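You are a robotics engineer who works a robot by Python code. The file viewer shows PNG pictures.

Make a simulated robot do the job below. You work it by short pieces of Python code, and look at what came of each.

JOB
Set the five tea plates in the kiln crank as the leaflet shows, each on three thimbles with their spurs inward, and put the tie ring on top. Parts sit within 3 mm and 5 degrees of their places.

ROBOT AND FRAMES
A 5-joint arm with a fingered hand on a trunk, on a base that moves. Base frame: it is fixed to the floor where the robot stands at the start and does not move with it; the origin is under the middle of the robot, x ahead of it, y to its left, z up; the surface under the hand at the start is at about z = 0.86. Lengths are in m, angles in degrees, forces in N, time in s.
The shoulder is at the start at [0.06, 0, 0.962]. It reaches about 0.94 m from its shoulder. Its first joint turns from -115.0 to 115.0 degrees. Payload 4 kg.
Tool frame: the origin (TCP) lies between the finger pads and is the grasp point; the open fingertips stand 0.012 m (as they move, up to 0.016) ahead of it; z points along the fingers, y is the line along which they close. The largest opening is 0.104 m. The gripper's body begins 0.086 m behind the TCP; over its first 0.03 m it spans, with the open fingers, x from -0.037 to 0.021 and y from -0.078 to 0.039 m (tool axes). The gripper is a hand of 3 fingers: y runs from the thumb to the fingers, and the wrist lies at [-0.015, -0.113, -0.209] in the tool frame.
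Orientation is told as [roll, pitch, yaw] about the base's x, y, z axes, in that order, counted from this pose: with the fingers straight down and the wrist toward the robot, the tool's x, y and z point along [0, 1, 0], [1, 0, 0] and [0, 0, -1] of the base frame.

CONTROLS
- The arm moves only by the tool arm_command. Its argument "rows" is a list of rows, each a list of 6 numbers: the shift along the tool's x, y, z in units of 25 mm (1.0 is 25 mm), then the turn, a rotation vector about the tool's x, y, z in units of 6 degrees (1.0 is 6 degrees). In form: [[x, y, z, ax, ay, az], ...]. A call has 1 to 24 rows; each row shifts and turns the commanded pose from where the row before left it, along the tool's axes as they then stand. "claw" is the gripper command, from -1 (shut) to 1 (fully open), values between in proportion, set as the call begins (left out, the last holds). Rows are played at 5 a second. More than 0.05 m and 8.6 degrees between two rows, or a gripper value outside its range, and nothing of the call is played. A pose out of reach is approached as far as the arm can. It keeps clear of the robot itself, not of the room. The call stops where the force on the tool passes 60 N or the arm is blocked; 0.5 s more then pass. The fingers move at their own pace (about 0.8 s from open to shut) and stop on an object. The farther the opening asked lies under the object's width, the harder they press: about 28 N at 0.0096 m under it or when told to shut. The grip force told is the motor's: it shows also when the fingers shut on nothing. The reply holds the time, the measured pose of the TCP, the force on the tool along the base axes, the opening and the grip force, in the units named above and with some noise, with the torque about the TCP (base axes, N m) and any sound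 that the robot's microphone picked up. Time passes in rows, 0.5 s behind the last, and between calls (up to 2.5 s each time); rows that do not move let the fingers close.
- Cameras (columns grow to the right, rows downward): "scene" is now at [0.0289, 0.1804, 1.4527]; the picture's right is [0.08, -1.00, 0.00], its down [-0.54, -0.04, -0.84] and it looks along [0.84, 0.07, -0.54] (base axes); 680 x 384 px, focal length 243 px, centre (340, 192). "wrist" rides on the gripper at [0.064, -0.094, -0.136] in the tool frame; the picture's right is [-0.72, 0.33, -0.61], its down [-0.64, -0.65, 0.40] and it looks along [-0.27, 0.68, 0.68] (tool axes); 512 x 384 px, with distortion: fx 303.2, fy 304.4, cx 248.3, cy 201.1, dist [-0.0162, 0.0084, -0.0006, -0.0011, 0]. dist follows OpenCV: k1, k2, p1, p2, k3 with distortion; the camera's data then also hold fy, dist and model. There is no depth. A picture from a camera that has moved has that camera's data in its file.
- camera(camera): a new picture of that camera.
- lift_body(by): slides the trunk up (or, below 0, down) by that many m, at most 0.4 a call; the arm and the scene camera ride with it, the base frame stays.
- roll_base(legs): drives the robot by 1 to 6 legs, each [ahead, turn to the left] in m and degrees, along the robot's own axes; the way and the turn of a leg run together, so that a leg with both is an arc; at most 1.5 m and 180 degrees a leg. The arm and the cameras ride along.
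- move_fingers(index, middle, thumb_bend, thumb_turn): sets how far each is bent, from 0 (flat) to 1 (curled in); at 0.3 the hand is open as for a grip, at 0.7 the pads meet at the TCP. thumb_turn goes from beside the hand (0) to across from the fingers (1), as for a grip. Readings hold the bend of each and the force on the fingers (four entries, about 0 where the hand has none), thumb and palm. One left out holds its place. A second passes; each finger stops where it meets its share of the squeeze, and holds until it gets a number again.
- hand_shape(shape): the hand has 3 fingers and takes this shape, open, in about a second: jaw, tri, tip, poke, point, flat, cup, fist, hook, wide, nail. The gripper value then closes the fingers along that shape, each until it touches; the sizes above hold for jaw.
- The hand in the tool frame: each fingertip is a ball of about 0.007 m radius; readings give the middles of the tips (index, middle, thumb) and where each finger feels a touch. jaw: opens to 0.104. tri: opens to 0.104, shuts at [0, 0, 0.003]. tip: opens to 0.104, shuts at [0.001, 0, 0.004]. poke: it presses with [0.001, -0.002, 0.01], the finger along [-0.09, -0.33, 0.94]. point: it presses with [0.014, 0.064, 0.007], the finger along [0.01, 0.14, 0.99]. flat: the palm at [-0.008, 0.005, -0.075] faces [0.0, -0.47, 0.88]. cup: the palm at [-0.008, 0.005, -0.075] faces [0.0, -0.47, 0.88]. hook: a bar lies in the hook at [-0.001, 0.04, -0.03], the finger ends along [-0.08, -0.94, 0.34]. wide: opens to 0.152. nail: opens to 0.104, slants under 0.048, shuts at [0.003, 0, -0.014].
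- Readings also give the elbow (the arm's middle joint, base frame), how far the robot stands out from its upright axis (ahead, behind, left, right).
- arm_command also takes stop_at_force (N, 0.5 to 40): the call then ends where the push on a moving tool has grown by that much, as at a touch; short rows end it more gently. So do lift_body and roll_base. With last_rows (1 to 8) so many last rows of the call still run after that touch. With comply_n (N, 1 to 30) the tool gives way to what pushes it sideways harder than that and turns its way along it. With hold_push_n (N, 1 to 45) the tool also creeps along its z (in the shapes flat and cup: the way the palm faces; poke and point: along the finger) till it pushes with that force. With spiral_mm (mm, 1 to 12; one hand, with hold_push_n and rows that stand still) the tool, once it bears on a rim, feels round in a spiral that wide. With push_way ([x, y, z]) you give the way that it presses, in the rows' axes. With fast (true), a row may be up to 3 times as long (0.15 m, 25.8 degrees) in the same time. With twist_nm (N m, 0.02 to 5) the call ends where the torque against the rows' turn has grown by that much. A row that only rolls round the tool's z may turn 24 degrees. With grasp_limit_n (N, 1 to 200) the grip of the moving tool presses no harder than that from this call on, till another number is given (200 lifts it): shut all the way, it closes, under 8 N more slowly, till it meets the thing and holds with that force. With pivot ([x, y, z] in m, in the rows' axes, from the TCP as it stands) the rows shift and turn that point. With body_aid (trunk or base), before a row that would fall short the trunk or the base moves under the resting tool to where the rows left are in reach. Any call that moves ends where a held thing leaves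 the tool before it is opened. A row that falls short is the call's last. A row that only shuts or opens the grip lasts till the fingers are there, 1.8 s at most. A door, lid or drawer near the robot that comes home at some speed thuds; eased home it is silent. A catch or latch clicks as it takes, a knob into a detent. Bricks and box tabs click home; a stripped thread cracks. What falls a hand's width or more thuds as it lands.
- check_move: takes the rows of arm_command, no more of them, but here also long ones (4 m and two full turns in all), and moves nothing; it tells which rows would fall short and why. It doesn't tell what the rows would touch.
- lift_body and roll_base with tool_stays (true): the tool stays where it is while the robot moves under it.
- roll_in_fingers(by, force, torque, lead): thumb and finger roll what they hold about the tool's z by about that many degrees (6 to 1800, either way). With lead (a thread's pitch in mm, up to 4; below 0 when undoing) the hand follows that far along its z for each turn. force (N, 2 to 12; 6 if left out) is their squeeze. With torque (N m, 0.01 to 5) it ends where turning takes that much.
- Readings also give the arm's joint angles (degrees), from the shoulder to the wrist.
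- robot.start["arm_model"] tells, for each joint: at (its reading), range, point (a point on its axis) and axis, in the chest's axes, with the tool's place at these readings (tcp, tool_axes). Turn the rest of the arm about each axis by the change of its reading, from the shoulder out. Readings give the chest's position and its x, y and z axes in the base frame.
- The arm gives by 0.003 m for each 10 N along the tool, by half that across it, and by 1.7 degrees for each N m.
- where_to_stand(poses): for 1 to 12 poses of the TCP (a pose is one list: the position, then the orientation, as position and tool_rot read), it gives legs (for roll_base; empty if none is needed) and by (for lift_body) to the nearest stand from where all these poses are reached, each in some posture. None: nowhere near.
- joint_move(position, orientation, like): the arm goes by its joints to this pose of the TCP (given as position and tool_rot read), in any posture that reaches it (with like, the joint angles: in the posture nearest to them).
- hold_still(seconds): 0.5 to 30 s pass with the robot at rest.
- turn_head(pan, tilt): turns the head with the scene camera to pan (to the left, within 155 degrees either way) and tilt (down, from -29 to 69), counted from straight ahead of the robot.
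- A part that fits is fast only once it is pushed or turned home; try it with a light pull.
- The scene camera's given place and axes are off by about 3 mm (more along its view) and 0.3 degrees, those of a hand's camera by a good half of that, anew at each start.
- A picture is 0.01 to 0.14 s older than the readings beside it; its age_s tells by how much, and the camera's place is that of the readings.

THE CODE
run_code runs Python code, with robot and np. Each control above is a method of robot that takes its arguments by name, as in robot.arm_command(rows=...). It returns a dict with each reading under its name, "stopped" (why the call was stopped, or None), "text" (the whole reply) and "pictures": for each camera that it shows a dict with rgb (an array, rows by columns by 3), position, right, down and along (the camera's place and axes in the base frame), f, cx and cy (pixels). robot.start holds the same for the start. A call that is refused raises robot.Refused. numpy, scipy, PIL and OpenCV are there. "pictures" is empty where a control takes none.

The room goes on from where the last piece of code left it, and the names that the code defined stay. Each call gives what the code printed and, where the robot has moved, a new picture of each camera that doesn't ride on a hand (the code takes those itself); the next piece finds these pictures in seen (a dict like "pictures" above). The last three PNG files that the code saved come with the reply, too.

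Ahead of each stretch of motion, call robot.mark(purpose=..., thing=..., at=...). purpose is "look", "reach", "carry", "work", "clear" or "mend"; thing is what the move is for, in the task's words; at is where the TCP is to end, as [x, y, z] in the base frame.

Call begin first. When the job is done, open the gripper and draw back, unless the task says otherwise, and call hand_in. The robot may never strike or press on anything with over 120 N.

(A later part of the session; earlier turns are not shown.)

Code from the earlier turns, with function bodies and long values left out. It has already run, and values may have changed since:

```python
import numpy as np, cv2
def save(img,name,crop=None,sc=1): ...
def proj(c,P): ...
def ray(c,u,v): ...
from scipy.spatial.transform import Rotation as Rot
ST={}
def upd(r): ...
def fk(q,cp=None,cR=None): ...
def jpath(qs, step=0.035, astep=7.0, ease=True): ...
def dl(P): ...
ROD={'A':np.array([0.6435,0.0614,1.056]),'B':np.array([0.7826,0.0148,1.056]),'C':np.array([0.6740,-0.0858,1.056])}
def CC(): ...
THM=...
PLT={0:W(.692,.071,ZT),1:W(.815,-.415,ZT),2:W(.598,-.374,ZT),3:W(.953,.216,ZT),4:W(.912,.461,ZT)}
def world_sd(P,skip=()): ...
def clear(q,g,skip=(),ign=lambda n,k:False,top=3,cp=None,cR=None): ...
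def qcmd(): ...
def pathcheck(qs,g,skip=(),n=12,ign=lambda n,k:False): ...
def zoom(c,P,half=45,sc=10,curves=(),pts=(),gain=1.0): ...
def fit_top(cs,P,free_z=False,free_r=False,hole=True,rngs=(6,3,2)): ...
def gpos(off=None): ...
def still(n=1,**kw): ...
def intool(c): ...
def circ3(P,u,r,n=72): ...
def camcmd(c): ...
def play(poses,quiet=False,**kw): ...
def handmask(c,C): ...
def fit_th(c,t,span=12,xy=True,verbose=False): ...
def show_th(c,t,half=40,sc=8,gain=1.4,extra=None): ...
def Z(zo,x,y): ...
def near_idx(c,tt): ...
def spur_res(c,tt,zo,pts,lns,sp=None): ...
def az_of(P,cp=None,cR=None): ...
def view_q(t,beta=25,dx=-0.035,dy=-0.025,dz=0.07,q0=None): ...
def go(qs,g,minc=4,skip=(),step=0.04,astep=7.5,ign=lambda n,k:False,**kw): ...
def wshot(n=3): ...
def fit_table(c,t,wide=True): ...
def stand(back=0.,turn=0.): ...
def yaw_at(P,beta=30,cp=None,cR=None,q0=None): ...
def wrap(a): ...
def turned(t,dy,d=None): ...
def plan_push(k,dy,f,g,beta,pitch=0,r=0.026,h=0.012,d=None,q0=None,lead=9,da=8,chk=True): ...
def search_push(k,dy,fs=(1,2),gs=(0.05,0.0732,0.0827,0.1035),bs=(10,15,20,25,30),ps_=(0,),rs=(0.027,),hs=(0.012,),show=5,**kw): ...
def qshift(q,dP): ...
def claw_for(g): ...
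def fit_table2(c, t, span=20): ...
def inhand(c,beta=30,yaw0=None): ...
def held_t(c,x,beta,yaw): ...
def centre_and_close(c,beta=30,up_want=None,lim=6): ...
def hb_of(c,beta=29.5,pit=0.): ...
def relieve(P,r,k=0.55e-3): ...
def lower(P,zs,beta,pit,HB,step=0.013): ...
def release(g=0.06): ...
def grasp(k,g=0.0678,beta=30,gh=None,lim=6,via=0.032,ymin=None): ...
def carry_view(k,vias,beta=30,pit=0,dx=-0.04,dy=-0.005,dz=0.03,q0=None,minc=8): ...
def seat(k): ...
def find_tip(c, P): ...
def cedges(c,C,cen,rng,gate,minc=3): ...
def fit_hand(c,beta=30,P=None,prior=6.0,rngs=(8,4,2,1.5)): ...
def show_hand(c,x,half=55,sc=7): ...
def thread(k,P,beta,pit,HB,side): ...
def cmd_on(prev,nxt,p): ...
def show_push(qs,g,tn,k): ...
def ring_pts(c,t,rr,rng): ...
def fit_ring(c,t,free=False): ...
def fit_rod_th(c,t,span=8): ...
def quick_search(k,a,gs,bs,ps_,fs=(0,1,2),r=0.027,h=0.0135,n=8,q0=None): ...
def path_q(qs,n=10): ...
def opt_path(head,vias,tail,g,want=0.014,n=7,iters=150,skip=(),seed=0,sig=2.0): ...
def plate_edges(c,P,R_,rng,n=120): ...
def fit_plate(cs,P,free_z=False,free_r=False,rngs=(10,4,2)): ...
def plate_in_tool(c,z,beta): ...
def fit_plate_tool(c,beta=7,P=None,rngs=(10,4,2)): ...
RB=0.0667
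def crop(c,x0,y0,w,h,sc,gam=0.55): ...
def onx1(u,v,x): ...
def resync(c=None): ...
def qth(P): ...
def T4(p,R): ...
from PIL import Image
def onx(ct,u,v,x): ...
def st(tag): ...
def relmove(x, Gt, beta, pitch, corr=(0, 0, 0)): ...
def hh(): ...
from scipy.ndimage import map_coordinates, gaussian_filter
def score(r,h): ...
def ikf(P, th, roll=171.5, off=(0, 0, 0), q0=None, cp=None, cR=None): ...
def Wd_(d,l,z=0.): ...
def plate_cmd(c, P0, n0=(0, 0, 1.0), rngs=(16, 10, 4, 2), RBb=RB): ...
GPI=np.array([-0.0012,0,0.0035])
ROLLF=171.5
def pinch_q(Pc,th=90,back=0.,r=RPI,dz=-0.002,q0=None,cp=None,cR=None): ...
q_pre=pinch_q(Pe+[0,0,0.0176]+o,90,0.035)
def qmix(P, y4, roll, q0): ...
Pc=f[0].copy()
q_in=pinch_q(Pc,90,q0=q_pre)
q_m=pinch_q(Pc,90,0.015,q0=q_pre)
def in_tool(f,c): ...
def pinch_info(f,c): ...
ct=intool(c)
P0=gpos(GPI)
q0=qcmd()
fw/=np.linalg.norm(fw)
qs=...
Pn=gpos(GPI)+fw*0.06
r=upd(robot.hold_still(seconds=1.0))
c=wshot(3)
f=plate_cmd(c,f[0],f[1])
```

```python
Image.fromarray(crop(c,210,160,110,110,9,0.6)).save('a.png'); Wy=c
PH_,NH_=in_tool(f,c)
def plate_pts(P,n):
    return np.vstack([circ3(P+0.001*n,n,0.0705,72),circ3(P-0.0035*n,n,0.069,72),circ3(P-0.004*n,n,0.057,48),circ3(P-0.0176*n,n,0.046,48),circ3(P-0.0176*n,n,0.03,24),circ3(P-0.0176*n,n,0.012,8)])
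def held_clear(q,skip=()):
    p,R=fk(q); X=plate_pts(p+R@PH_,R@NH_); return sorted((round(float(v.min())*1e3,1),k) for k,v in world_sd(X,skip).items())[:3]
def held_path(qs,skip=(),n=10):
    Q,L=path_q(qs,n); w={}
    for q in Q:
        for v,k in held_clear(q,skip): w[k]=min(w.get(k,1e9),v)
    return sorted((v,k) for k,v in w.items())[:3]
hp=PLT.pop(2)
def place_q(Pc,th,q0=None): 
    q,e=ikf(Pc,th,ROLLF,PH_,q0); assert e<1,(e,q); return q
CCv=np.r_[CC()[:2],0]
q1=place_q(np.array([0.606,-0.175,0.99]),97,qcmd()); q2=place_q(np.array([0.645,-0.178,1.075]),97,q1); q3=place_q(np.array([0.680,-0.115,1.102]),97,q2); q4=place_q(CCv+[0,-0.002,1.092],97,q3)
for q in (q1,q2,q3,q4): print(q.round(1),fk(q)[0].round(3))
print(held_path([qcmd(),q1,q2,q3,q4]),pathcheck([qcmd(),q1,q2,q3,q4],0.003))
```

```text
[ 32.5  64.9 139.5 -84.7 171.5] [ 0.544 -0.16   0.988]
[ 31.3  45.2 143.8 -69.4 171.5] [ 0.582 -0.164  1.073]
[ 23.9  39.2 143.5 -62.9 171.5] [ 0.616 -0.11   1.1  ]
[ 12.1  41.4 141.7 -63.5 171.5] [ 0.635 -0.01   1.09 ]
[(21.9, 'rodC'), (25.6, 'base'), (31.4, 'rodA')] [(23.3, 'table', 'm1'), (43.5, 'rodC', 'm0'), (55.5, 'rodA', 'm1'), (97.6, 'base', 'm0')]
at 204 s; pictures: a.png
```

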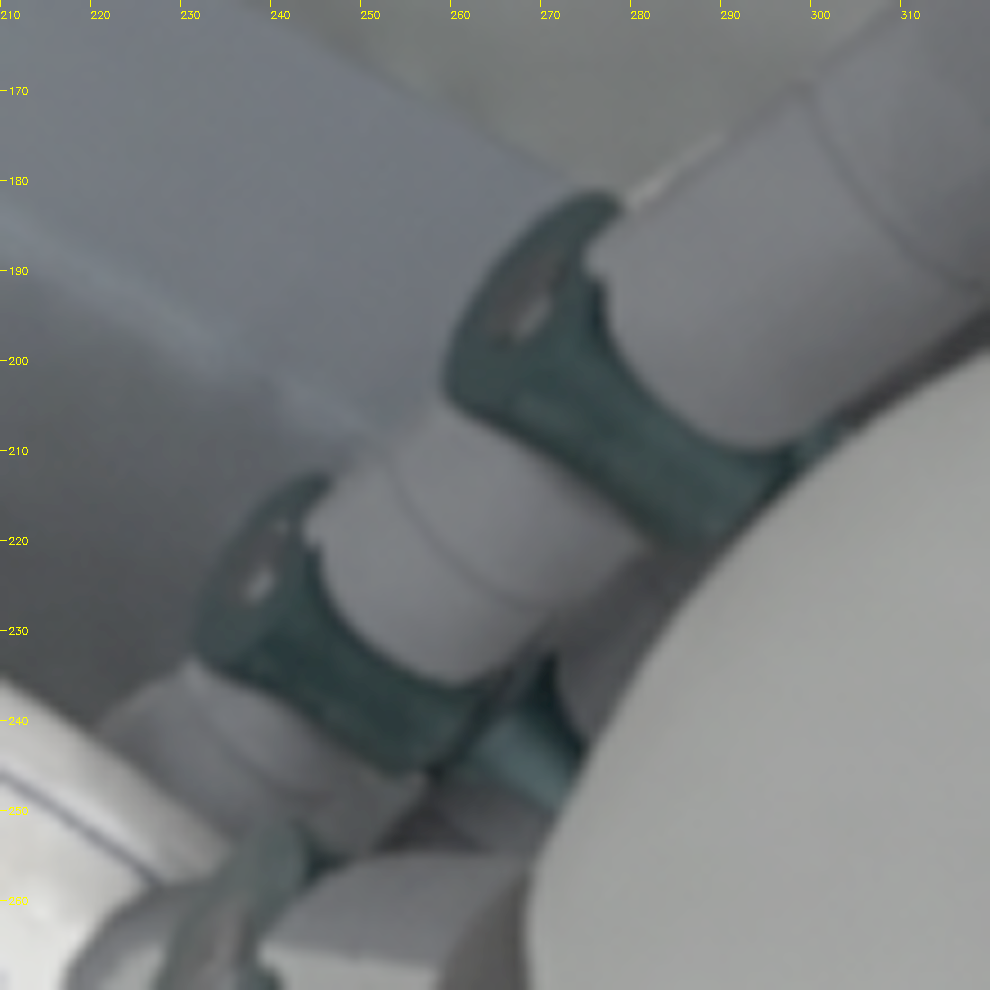

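```python
r=play(jpath([qcmd(),q1,q2,q3,q4],step=0.028)); st('over')
c=wshot(4); print(c['dev']); p,R=ST['cmd']; f=plate_cmd(c,p+R@PH_,R@NH_); print(f); pinch_info(f,c)
im=cv2.resize(c['rgb'],None,fx=2,fy=2,interpolation=cv2.INTER_CUBIC); cc=camcmd(c)
for k,v in ROD.items():
    for u_,v_ in proj(cc,np.array([[v[0],v[1],z] for z in np.linspace(0.9125,1.056,12)])): cv2.circle(im,(int(u_*2+1),int(v_*2+1)),2,(255,0,0),-1)
Image.fromarray(im).save('w.png')
```

```text
t 206.9 p [0.6362, -0.0102, 1.0887] rot [133.7, 79.6, -42.3] F [0.0, 0.7, -1.6] gap 0.0 grip 27.7 stop None
over t 206.9 p [0.6362, -0.0102, 1.0887] F [0.0, 0.7, -1.6] Fm None gap 0.0 ff [19.6, 9.2] 27.3 tips [[6.4, 5.4, 4.5], [-10.6, 5.9, 2.5], [-0.1, -8.7, 3.5]] rel [[-0.1, -4.4, 0.4], [-0.7, -5.3, 2.0], [0.4, 6.7, -1.7]] None
[-0.19893076  0.42546708 -1.06830659]
(array([ 0.69642632, -0.00305335,  1.0940269 ]), array([-0.00531591,  0.12281145,  0.99241578]), 66, 0.236)
plate in tool [-2.8  3.1 61.4] n [ 0.005 -0.992  0.125] tips (r,h) [(56.9, -9.4), (58.6, -10.2), (59.0, 4.5)] tilt 7.1 [-0.005  0.123  0.992]
at 207 s; pictures: scene, w.png
```

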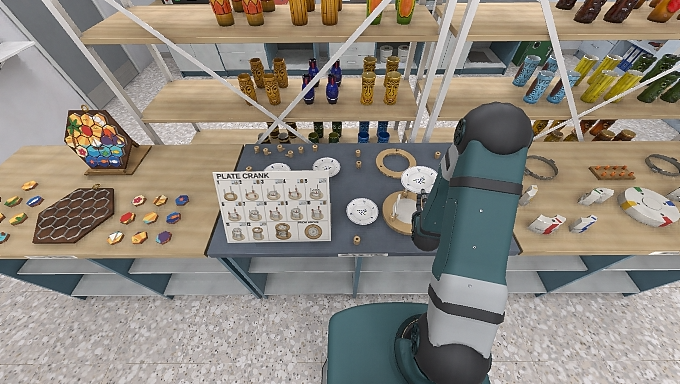

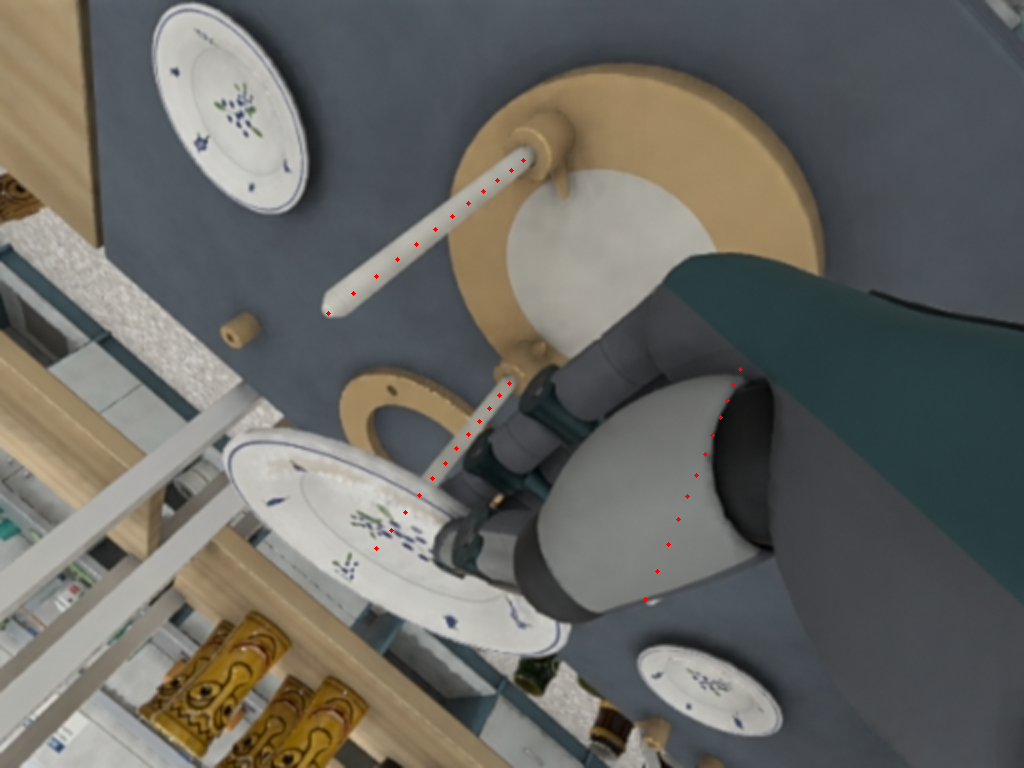

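```python
def plate_fit2(c,P0,n0):
    best=None; p,R=c['cmd']; piv=p+R@GPI
    for a in (-8,-4,0,4):
        for b in (-4,0,4):
            Q=Rot.from_rotvec(np.radians(a)*R[:,0]+np.radians(b)*R[:,2]).as_matrix()
            try: f=plate_cmd(c,piv+Q@(P0-piv),Q@n0,rngs=(6,4,2))
            except Exception as e: continue
            s=f[2]-200*f[3]
            if best is None or s>best[0]: best=(s,f)
    return plate_cmd(c,best[1][0],best[1][1],rngs=(2,))
def show_plate(c,f,name='a.png',box=(100,190,200,150),sc=5):
    cc=camcmd(c); x0,y0,w,h=box; im=crop(c,x0,y0,w,h,sc,0.9)
    for u_,v_ in proj(cc,circ3(f[0]+0.0012*f[1],f[1],RB,90)): cv2.circle(im,(int((u_-x0+.5)*sc),int((v_-y0+.5)*sc)),2,(255,0,0),-1)
    for u_,v_ in proj(cc,circ3(f[0]-0.0082*f[1],f[1],0.0428,60)): cv2.circle(im,(int((u_-x0+.5)*sc),int((v_-y0+.5)*sc)),1,(0,160,0),-1)
    Image.fromarray(im).save(name)
f=plate_fit2(c,p+R@PH_,R@NH_); print(f); pinch_info(f,c); show_plate(c,f)
```

```text
(array([ 0.69931793, -0.00239121,  1.08998007]), array([0.02680789, 0.1412781 , 0.98960691]), 81, 0.01)
plate in tool [-3.8  7.4 63.8] n [-0.011 -0.987  0.158] tips (r,h) [(59.8, -7.5), (61.2, -8.2), (62.2, 6.3)] tilt 8.3 [0.027 0.141 0.99 ]
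at 207 s; pictures: a.png
```

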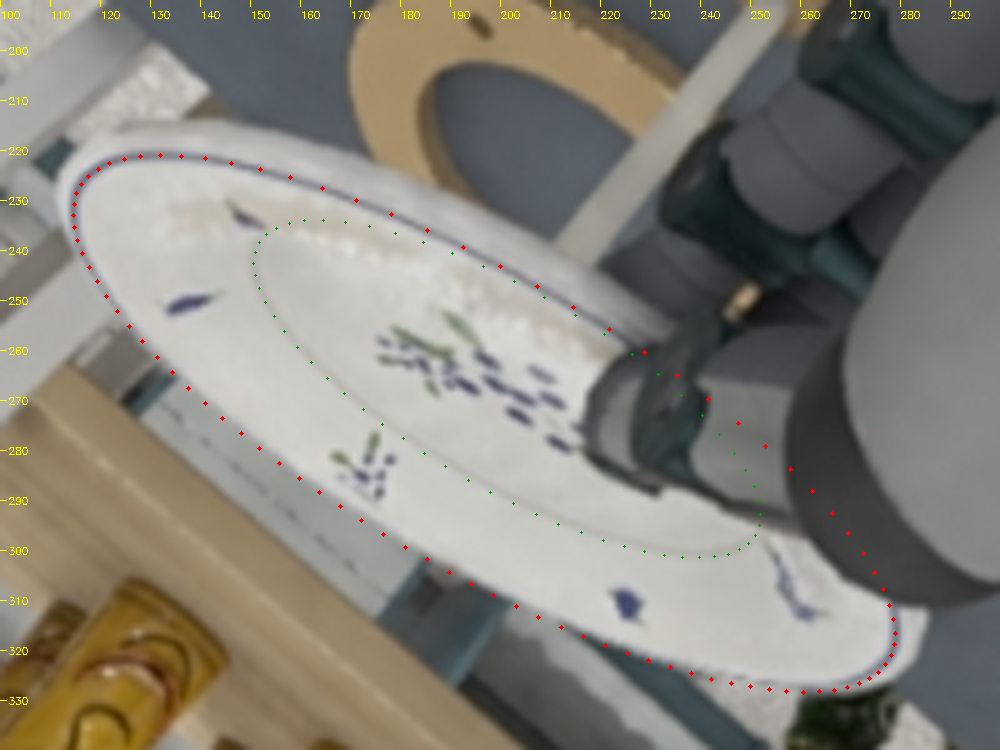

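```python
PH_,NH_=in_tool(f,c)
qa=place_q(CCv+[-0.0005,0,1.06],96,qcmd()); qb=place_q(CCv+[-0.0005,0,1.0],94,qa); qc=place_q(CCv+[-0.0005,0,0.945],91,qb)
print(held_path([qcmd(),qa,qb,qc]),pathcheck([qcmd(),qa,qb,qc],0.003))
r=play(jpath([qcmd(),qa,qb,qc],step=0.02),stop_at_force=None) if False else play(jpath([qcmd(),qa,qb,qc],step=0.02)); st('low')
c=wshot(4); print(c['dev']); p,R=ST['cmd']; f=plate_fit2(c,p+R@PH_,R@NH_); print(f); pinch_info(f,c)
def overlay(c,name='w.png',zt=0.9125):
    im=cv2.resize(c['rgb'],None,fx=2,fy=2,interpolation=cv2.INTER_CUBIC); cc=camcmd(c)
    for k,v in ROD.items():
        for u_,v_ in proj(cc,np.array([[v[0],v[1],z] for z in np.linspace(zt,1.056,12)])): cv2.circle(im,(int(u_*2+1),int(v_*2+1)),2,(255,0,0),-1)
        for u_,v_ in proj(cc,circ3(np.array([v[0],v[1],zt]),np.array([0,0,1.]),0.013,24)): cv2.circle(im,(int(u_*2+1),int(v_*2+1)),1,(0,255,255),-1)
    Image.fromarray(im).save(name)
overlay(c)
```

```text
[(10.4, 'rodA'), (11.4, 'rodB'), (12.1, 'rodC')] [(15.6, 'base', 'm2'), (39.1, 'table', 'm2'), (41.9, 'sp1', 'm1'), (46.8, 'th1', 'm1')]
t 208.9 p [0.6359, -0.0082, 0.949] rot [101.0, 83.0, -74.7] F [0.1, 0.3, -0.8] gap 0.0 grip 28.2 stop None
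low t 208.9 p [0.6359, -0.0082, 0.949] F [0.1, 0.3, -0.8] Fm None gap 0.0 ff [19.3, 9.2] 27.0 tips [[6.4, 5.4, 4.5], [-10.6, 5.9, 2.5], [-0.4, -6.3, 3.3]] rel [[-1.5, -4.3, 0.5], [-0.7, -4.6, 1.6], [0.9, 2.7, -1.3]] None
[-0.18741843  1.2452855  -3.20007115]
(array([ 6.98637179e-01, -6.88506797e-04,  9.44760181e-01]), array([0.13006575, 0.1543573 , 0.97941652]), 77, 0.013)
plate in tool [-3.6  7.6 63.9] n [-0.025 -0.987  0.159] tips (r,h) [(59.8, -7.5), (61.3, -7.9), (62.1, 4.0)] tilt 11.6 [0.13  0.154 0.979]
at 209 s; pictures: scene, w.png
```

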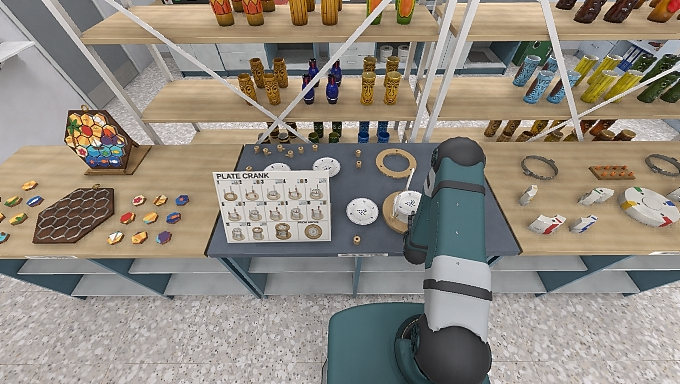

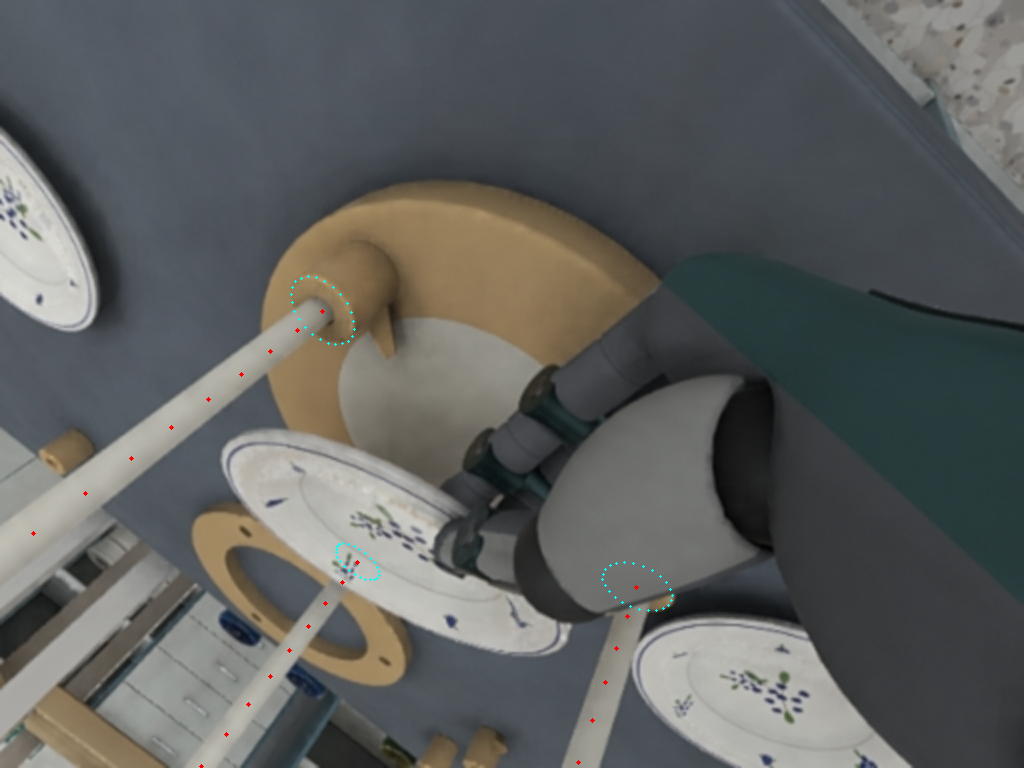

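```python
def fit_rods(c,zr,verbose=True):
    cc=camcmd(c); o=np.array(cc['position']); L=c['rgb'][...,2].astype(float); obs=[]
    for k,(z0,z1) in zr.items():
        for z in np.arange(z0,z1,0.003):
            P=np.r_[ROD[k][:2],z]; a,b=proj(cc,np.array([P,P+[0,0,0.002]])); t=(b-a)/np.linalg.norm(b-a); n=np.array([t[1],-t[0]])
            side=np.cross([0,0,1.],P-o); side/=np.linalg.norm(side); w=abs((proj(cc,P+0.005*side)[0]-a)@n)
            s=np.arange(-w-7,w+7,0.25); X=a+s[:,None]*n
            if X.min()<2 or X[:,0].max()>509 or X[:,1].max()>381: continue
            v=map_coordinates(L,X.T[::-1],order=1); g=np.gradient(gaussian_filter(v,2)); m1=np.abs(s+w)<5; m2=np.abs(s-w)<5
            i1=np.where(m1)[0][np.argmax(g[m1])]; i2=np.where(m2)[0][np.argmin(g[m2])]
            if g[i1]<2.5 or g[i2]>-2.5 or abs((s[i2]-s[i1])/(2*w)-1)>0.18: continue
            d=ray(cc,*X[i1])/np.linalg.norm(ray(cc,*X[i1])[:2])+ray(cc,*X[i2])/np.linalg.norm(ray(cc,*X[i2])[:2]); d=d[:2]/np.linalg.norm(d[:2]); nn=np.array([-d[1],d[0]])
            obs.append((k,nn,nn@(o[:2]-ROD[k][:2]),(s[i2]-s[i1])/(2*w)))
    A=[];B=[]
    for k in zr:
        O=[x for x in obs if x[0]==k]
        if len(O)>2:
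            A.append(np.mean([x[1] for x in O],0)); B.append(np.median([x[2] for x in O]))
            if verbose: print(k,len(O),A[-1].round(2),round(B[-1]*1e3,2),'width',np.median([x[3] for x in O]).round(2))
    A=np.array(A);B=np.array(B); return np.linalg.solve(A.T@A+0.002*np.eye(2),A.T@B)
off=fit_rods(c,{'A':(0.925,0.98),'B':(0.93,1.0),'C':(0.925,0.98)}); print(off*1e3)
cc=camcmd(c); Image.fromarray(zoom(cc,np.array([[ROD['C'][0],ROD['C'][1],0.905]]),45,10,curves=[circ3(np.r_[ROD['C'][:2]+off,z],np.array([0,0,1.]),0.013,40) for z in (0.9125,0.8835)])).save('a.png')
```

```text
A 14 [-0.7   0.71] 0.89 width 1.01
B 13 [-0.3   0.95] -0.28 width 1.03
C 19 [0.07 1.  ] -0.75 width 1.02
[-1.86923481 -0.72235917]
at 209 s; pictures: a.png
```

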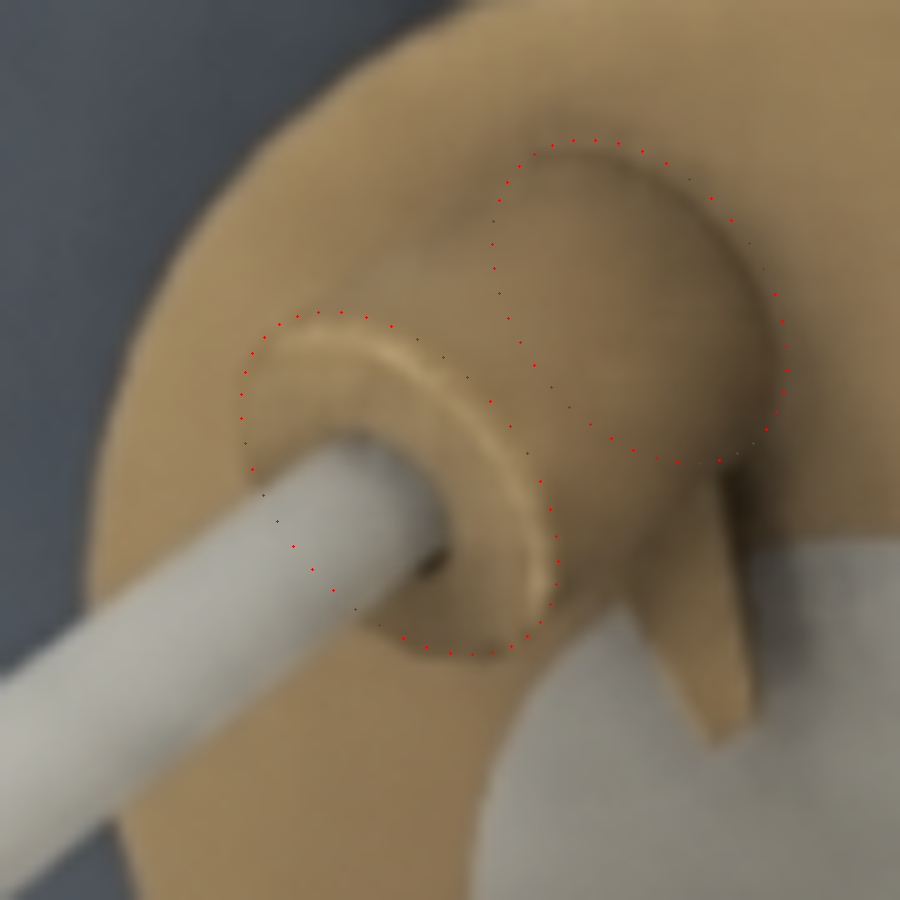

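```python
PH_,NH_=in_tool(f,c)
def hinge_q(Ct,zs,th,h,q0=None):
    # plate centre over Ct, pinch h above its seated level zs; the plate hinges about the tool's x if its far side rests on a spur
    q=ST['q'] if q0 is None else q0; al=np.degrees(np.arcsin(max(h,0)/0.122)); nat=np.degrees(np.arctan2(PH_[1]-GPI[1]+0.002,PH_[2]-GPI[2]))+90
    phi=min(th+al-nat,0); v=Rot.from_rotvec([-np.radians(phi),0,0]).apply(PH_-GPI); P=np.r_[Ct[:2],zs+h]-np.array([0.061,0.006,0])
    for i in range(4):
        q,e=ikf(P,th,ROLLF,GPI,q); R=fk(q)[1]; P[:2]=Ct[:2]-(R@v)[:2]
    q,e=ikf(P,th,ROLLF,GPI,q); assert e<1
    return q,phi,(R@v)[2]
Ct=CCv+[-0.0014,-0.0006,0]; ZS=0.9025
for th,h in ((89,.040),(87,.030),(83,.0255),(78,.021),(72,.0165),(66,.012),(60,.0075),(55,.0035),(52,0)):
    q,phi,dz=hinge_q(Ct,ZS,th,h); p,R=fk(q); print(th,h,q.round(1),(p+R@GPI).round(4),round(phi,1),round(dz*1e3,1),clear(q,0.003,top=2))
qs=[hinge_q(Ct,ZS,th,h)[0] for th,h in ((89.5,.043),(88,.035),(86.5,.030),(84.5,.027),(82,.0245))]
r=play([fk(q) for q in qs]); st('B')
c=wshot(4); print(c['dev']); p,R=ST['cmd']; f=plate_fit2(c,p+R@PH_,R@NH_); print(f); pinch_info(f,c); overlay(c)
```

```text
89 0.04 [ 12.   64.8 127.6 -64.7 171.5] [ 0.6378 -0.0075  0.9425] 0 -8.9 [(8.2, 'base', 'm2'), (31.7, 'table', 'm2')]
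87 0.03 [ 12.   65.2 126.6 -62.1 171.5] [ 0.6381 -0.0075  0.9325] 0 -11.0 [(-0.1, 'base', 'm2'), (23.4, 'table', 'm2')]
83 0.0255 [ 12.   63.2 126.5 -56.  171.5] [ 0.6382 -0.008   0.928 ] -4.0 -11.0 [(-1.2, 'base', 'm2'), (22.3, 'table', 'm2')]
78 0.021 [ 12.1  60.9 126.  -48.2 171.5] [ 0.6379 -0.0088  0.9235] -11.2 -8.7 [(-1.7, 'base', 'm2'), (21.8, 'table', 'm2')]
72 0.0165 [ 12.2  58.4 124.8 -38.5 171.5] [ 0.6377 -0.0096  0.919 ] -19.3 -6.4 [(-1.0, 'base', 'm2'), (22.5, 'table', 'm2')]
66 0.012 [ 12.3  56.4 122.9 -28.6 171.5] [ 0.6376 -0.0103  0.9145] -27.4 -4.1 [(-0.8, 'base', 'm2'), (22.7, 'table', 'm2')]
60 0.0075 [ 12.3  55.2 120.2 -18.7 171.5] [ 0.6376 -0.0108  0.91  ] -35.5 -1.8 [(-0.4, 'base', 'm2'), (23.1, 'table', 'm2')]
55 0.0035 [ 12.4  54.7 117.5 -10.5 171.5] [ 0.6376 -0.0112  0.906 ] -42.4 0.2 [(-0.8, 'base', 'm1'), (22.7, 'table', 'm1')]
52 0 [ 12.4  54.9 115.5  -5.7 171.5] [ 0.6377 -0.0113  0.9025] -47.1 2.0 [(-2.2, 'base', 'm1'), (21.3, 'table', 'm1')]
t 210.4 p [0.6358, -0.0092, 0.9259] rot [38.1, 80.2, -136.7] F [-0.3, 0.1, -0.5] gap 0.0 grip 28.1 stop None
B t 210.4 p [0.6358, -0.0092, 0.9259] F [-0.3, 0.1, -0.5] Fm None gap 0.0 ff [18.3, 7.9] 25.3 tips [[6.4, 5.4, 4.5], [-11.9, 6.0, 4.9], [-0.4, -6.3, 3.3]] rel [[-0.5, -4.4, -0.4], [1.2, -4.0, -1.4], [0.4, 3.4, -1.4]] None
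[-0.09563461  0.71861799 -3.17199117]
(array([ 0.69790999, -0.00155772,  0.91723565]), array([0.18010454, 0.15259133, 0.9717398 ]), 86, 0.003)
plate in tool [-3.   1.1 64.4] n [-0.032 -0.998  0.055] tips (r,h) [(60.3, -7.9), (59.9, -7.9), (61.5, 4.0)] tilt 13.7 [0.18  0.153 0.972]
at 210 s; pictures: scene, w.png
```

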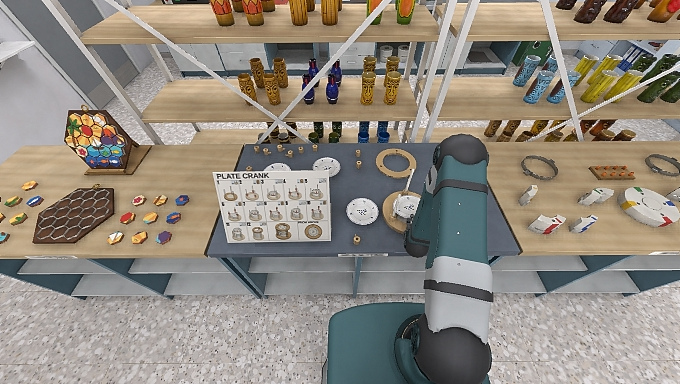

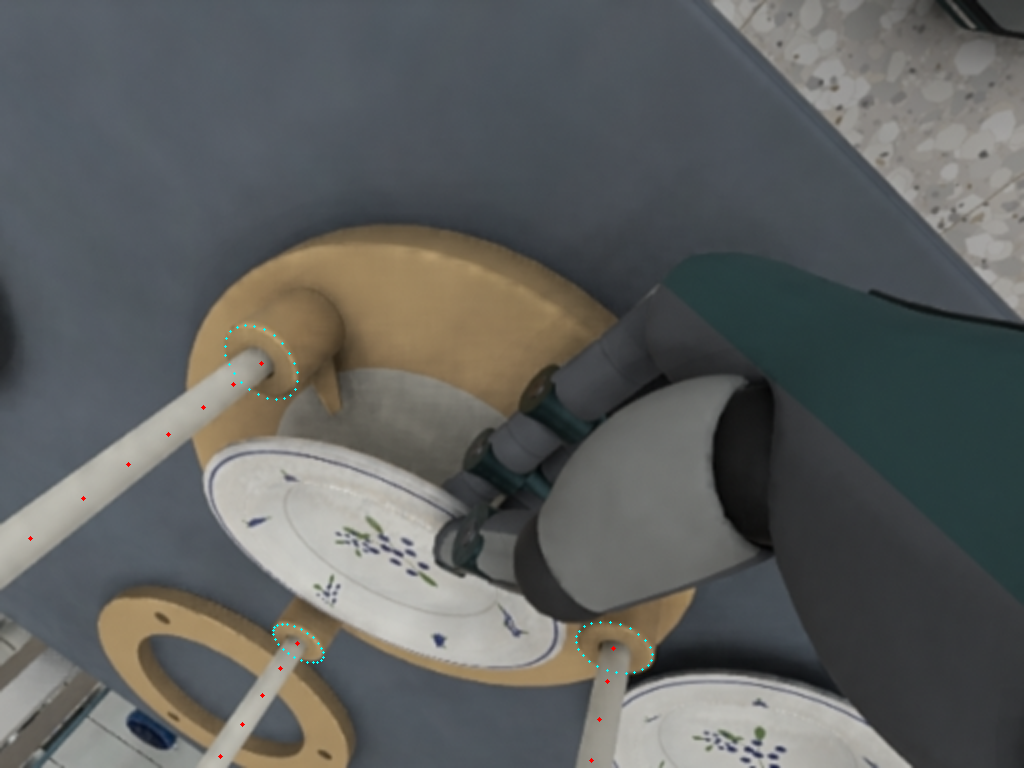

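```python
qs=[hinge_q(Ct,ZS,th,h)[0] for th,h in ((80,.0232),(77,.021),(73,.018),(69,.015),(66,.0128))]
r=play([fk(q) for q in qs],grasp_limit_n=9); st('mid')
c=wshot(4); print(c['dev']); f=plate_fit2(c,np.r_[Ct[:2],0.911],np.array([0.1,0.1,1.])); print(f); pinch_info(f,c); overlay(c)
```

```text
t 211.8 p [0.6349, -0.011, 0.915] rot [10.6, 66.1, -163.6] F [0.4, 0.4, -0.9] gap 0.0 grip 9.3 stop None
mid t 211.8 p [0.6349, -0.011, 0.915] F [0.4, 0.4, -0.9] Fm None gap 0.0 ff [8.7, 3.0] 11.0 tips [[6.5, 6.1, 4.4], [-11.7, 6.7, 5.3], [1.3, -6.3, 4.0]] rel [[-0.8, -3.7, -1.2], [0.7, -4.0, -2.3], [-0.2, 4.2, 0.0]] None
[-0.70233357  1.44850589 -3.92352445]
(array([ 0.69876111, -0.00383412,  0.91060788]), array([0.10341962, 0.10547456, 0.98902957]), 134, 0.002)
plate in tool [ -0.8 -20.6  61.6] n [-0.021 -0.954 -0.298] tips (r,h) [(63.0, -8.6), (62.9, -9.1), (59.3, 3.5)] tilt 8.5 [0.103 0.105 0.989]
at 212 s; pictures: scene, w.png
```

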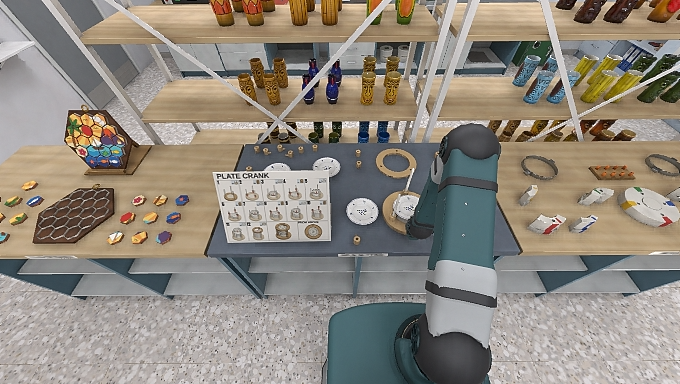

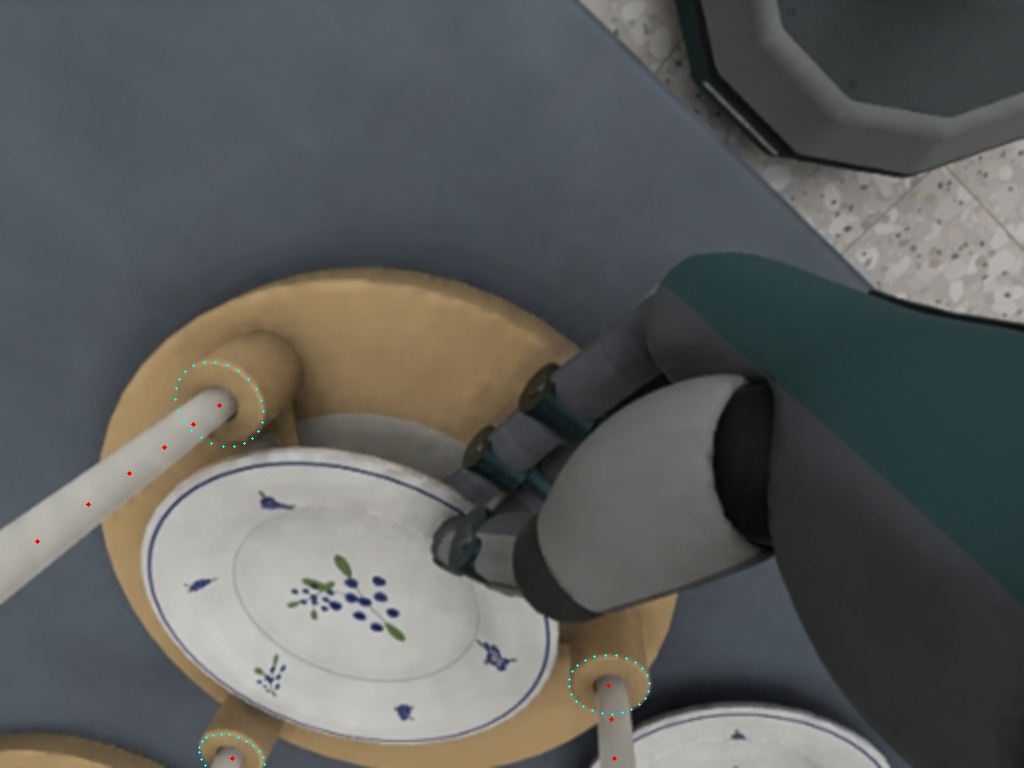

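```python
off=fit_rods(c,{'A':(0.92,0.95),'B':(0.916,0.93),'C':(0.92,0.98)}); print(off*1e3)
for k in (1,4,6):
    try: print(k,fit_top([camcmd(c)|{'rgb':c['rgb']}],np.r_[THM[k][:2],0.9125],free_z=True,hole=False)[0]-np.r_[THM[k][:2],0.9125])
    except Exception as e: print(k,e)
dv=np.r_[CCv[:2]+off*0.7-f[0][:2],0]; print('shift',dv*1e3); dv=np.clip(dv,-0.0035,0.0035)
qs=[hinge_q(Ct+dv*s,ZS,th,h)[0] for th,h,s in ((64,.011,0.4),(61,.0085,0.8),(58,.006,1.1),(55,.0035,1.2),(53,.0015,1.25))]
r=play([fk(q) for q in qs],grasp_limit_n=6); st('seat')
c=wshot(4); print(c['dev']); f=plate_fit2(c,np.r_[Ct[:2],0.905],np.array([0.0,0.02,1.])); print(f); pinch_info(f,c); overlay(c)
```

```text
C 20 [0.07 1.  ] -0.57 width 1.02
[-0.03990225 -0.56340461]
1 [ 0.00251315  0.00565303 -0.00609173]
4 [ 0.00315053 -0.00067039 -0.00610627]
6 [-0.00023954 -0.00120657 -0.00118487]
shift [0.28580179 2.9594259  0.        ]
t 213.4 p [0.6372, -0.0087, 0.906] rot [4.1, 53.3, -169.2] F [-0.1, -1.2, 0.3] gap 0.0006 grip 5.7 stop None
seat t 213.4 p [0.6372, -0.0087, 0.906] F [-0.1, -1.2, 0.3] Fm None gap 0.0006 ff [8.5, 3.0] 11.7 tips [[6.4, 8.6, 4.8], [-9.7, 7.3, 4.4], [1.4, -6.8, 1.6]] rel [[-0.2, -4.2, -3.8], [0.2, -3.2, -2.7], [-0.7, 3.6, 3.7]] None
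[ 0.67327543  0.58208119 -2.39397822]
(array([ 0.69971962, -0.0024272 ,  0.90466019]), array([0.02754407, 0.02711176, 0.99925286]), 112, 0.0)
plate in tool [  1.6 -37.5  52.6] n [ 0.018 -0.818 -0.575] tips (r,h) [(65.9, -10.2), (66.2, -9.2), (59.4, 4.2)] tilt 2.2 [0.028 0.027 0.999]
at 213 s; pictures: scene, w.png
```

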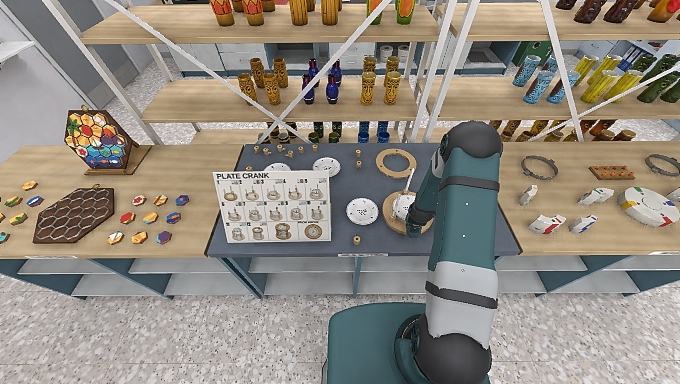

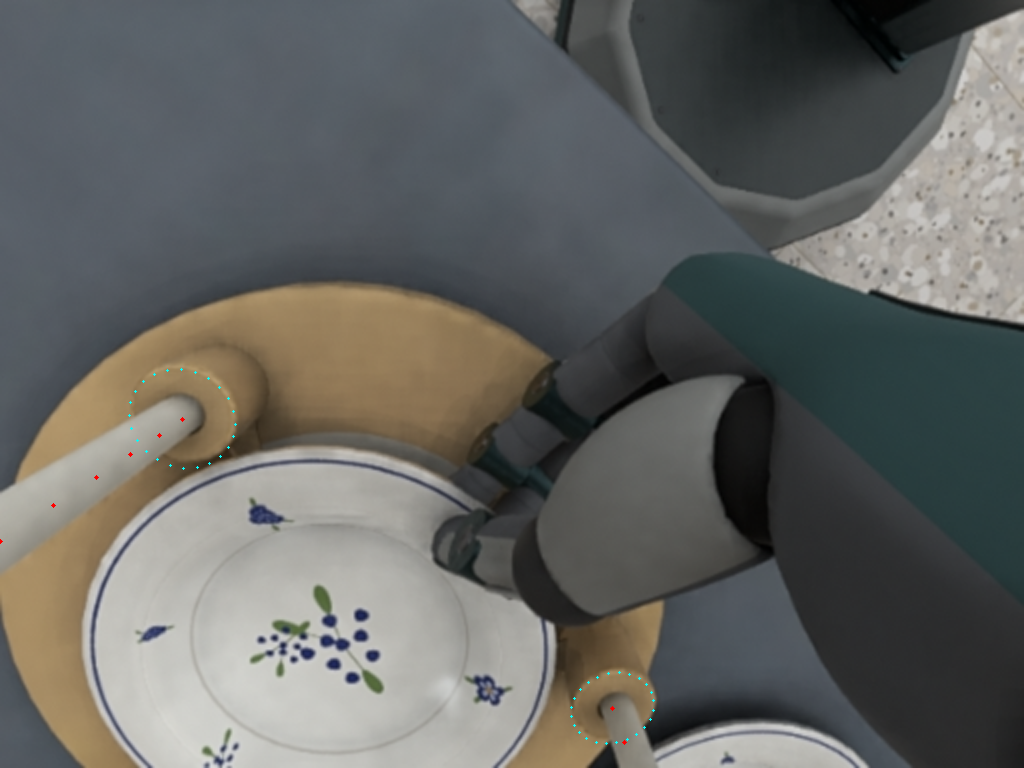

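```python
off=fit_rods(c,{'A':(0.917,0.93),'C':(0.92,0.98)}); print(off*1e3)
q0=qcmd(); P0=gpos(GPI); a=np.r_[f[0][:2]-P0[:2],0]; a/=np.linalg.norm(a)
P1=P0+[-0.0007,0.0006,-0.0018]
r=play([fk(ikf(P1,52.5,ROLLF,GPI,q0)[0])],quiet=True); st('down')
robot.mark(purpose='clear',thing='tea plate',at=list(map(float,P1-a*0.04+[0,0,0.03])))
qs=[ikf(P1-a*b+[0,0,h],th,ROLLF,GPI,q0)[0] for b,h,th in ((0,0,52.5),(0.002,0.0003,52.5),(0.007,0.0008,52),(0.014,0.0015,51),(0.024,0.008,50),(0.035,0.03,50))]
r=play([fk(q) for q in qs],claw=claw_for(0.011),grasp_limit_n=200); st('out')
c=wshot(4); print(c['dev']); f=plate_fit2(c,np.r_[Ct[:2],0.903],np.array([0.0,0.0,1.])); print(f); off=fit_rods(c,{'A':(0.917,0.97),'B':(0.917,0.95),'C':(0.92,0.98)}); print(off*1e3,'plate off centre',(f[0][:2]-CCv[:2]-off)*1e3); overlay(c)
```

```text
C 14 [0.13 0.99] -1.18 width 1.03
[-0.15170682 -1.16730377]
down t 214.0 p [0.6364, -0.0079, 0.9036] F [0.0, -0.7, 3.1] Fm None gap 0.0005 ff [8.4, 6.5] 12.8 tips [[4.7, 8.1, 5.2], [-9.8, 7.2, 4.8], [0.6, -8.9, 1.5]] rel [[1.1, -2.9, -4.1], [0.1, -3.8, -2.6], [-0.1, 5.2, 3.8]] None
t 216.3 p [0.6, -0.011, 0.9316] rot [3.1, 50.2, -169.8] F [-0.5, -0.8, -0.3] gap 0.0112 grip 0.0 stop None
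out t 216.3 p [0.6, -0.011, 0.9316] F [-0.5, -0.8, -0.3] Fm None gap 0.0112 ff [0.0, 0.0] 0.0 tips [[5.0, 13.9, 4.8], [-11.8, 15.2, 4.9], [1.2, -12.0, 2.6]] rel [None, None, None] None
[-0.27108996  1.46106849 -2.74958098]
(array([ 0.70489309, -0.00301514,  0.90476721]), array([2.36509790e-03, 3.11857334e-04, 9.99997155e-01]), 125, 0.002)
A 5 [-0.87  0.49] -1.2 width 1.02
C 15 [0.08 1.  ] -1.35 width 1.0
[ 0.58863163 -1.39359087] plate off centre [ 5.22961543 -1.14123904]
at 216 s; pictures: scene, w.png
```

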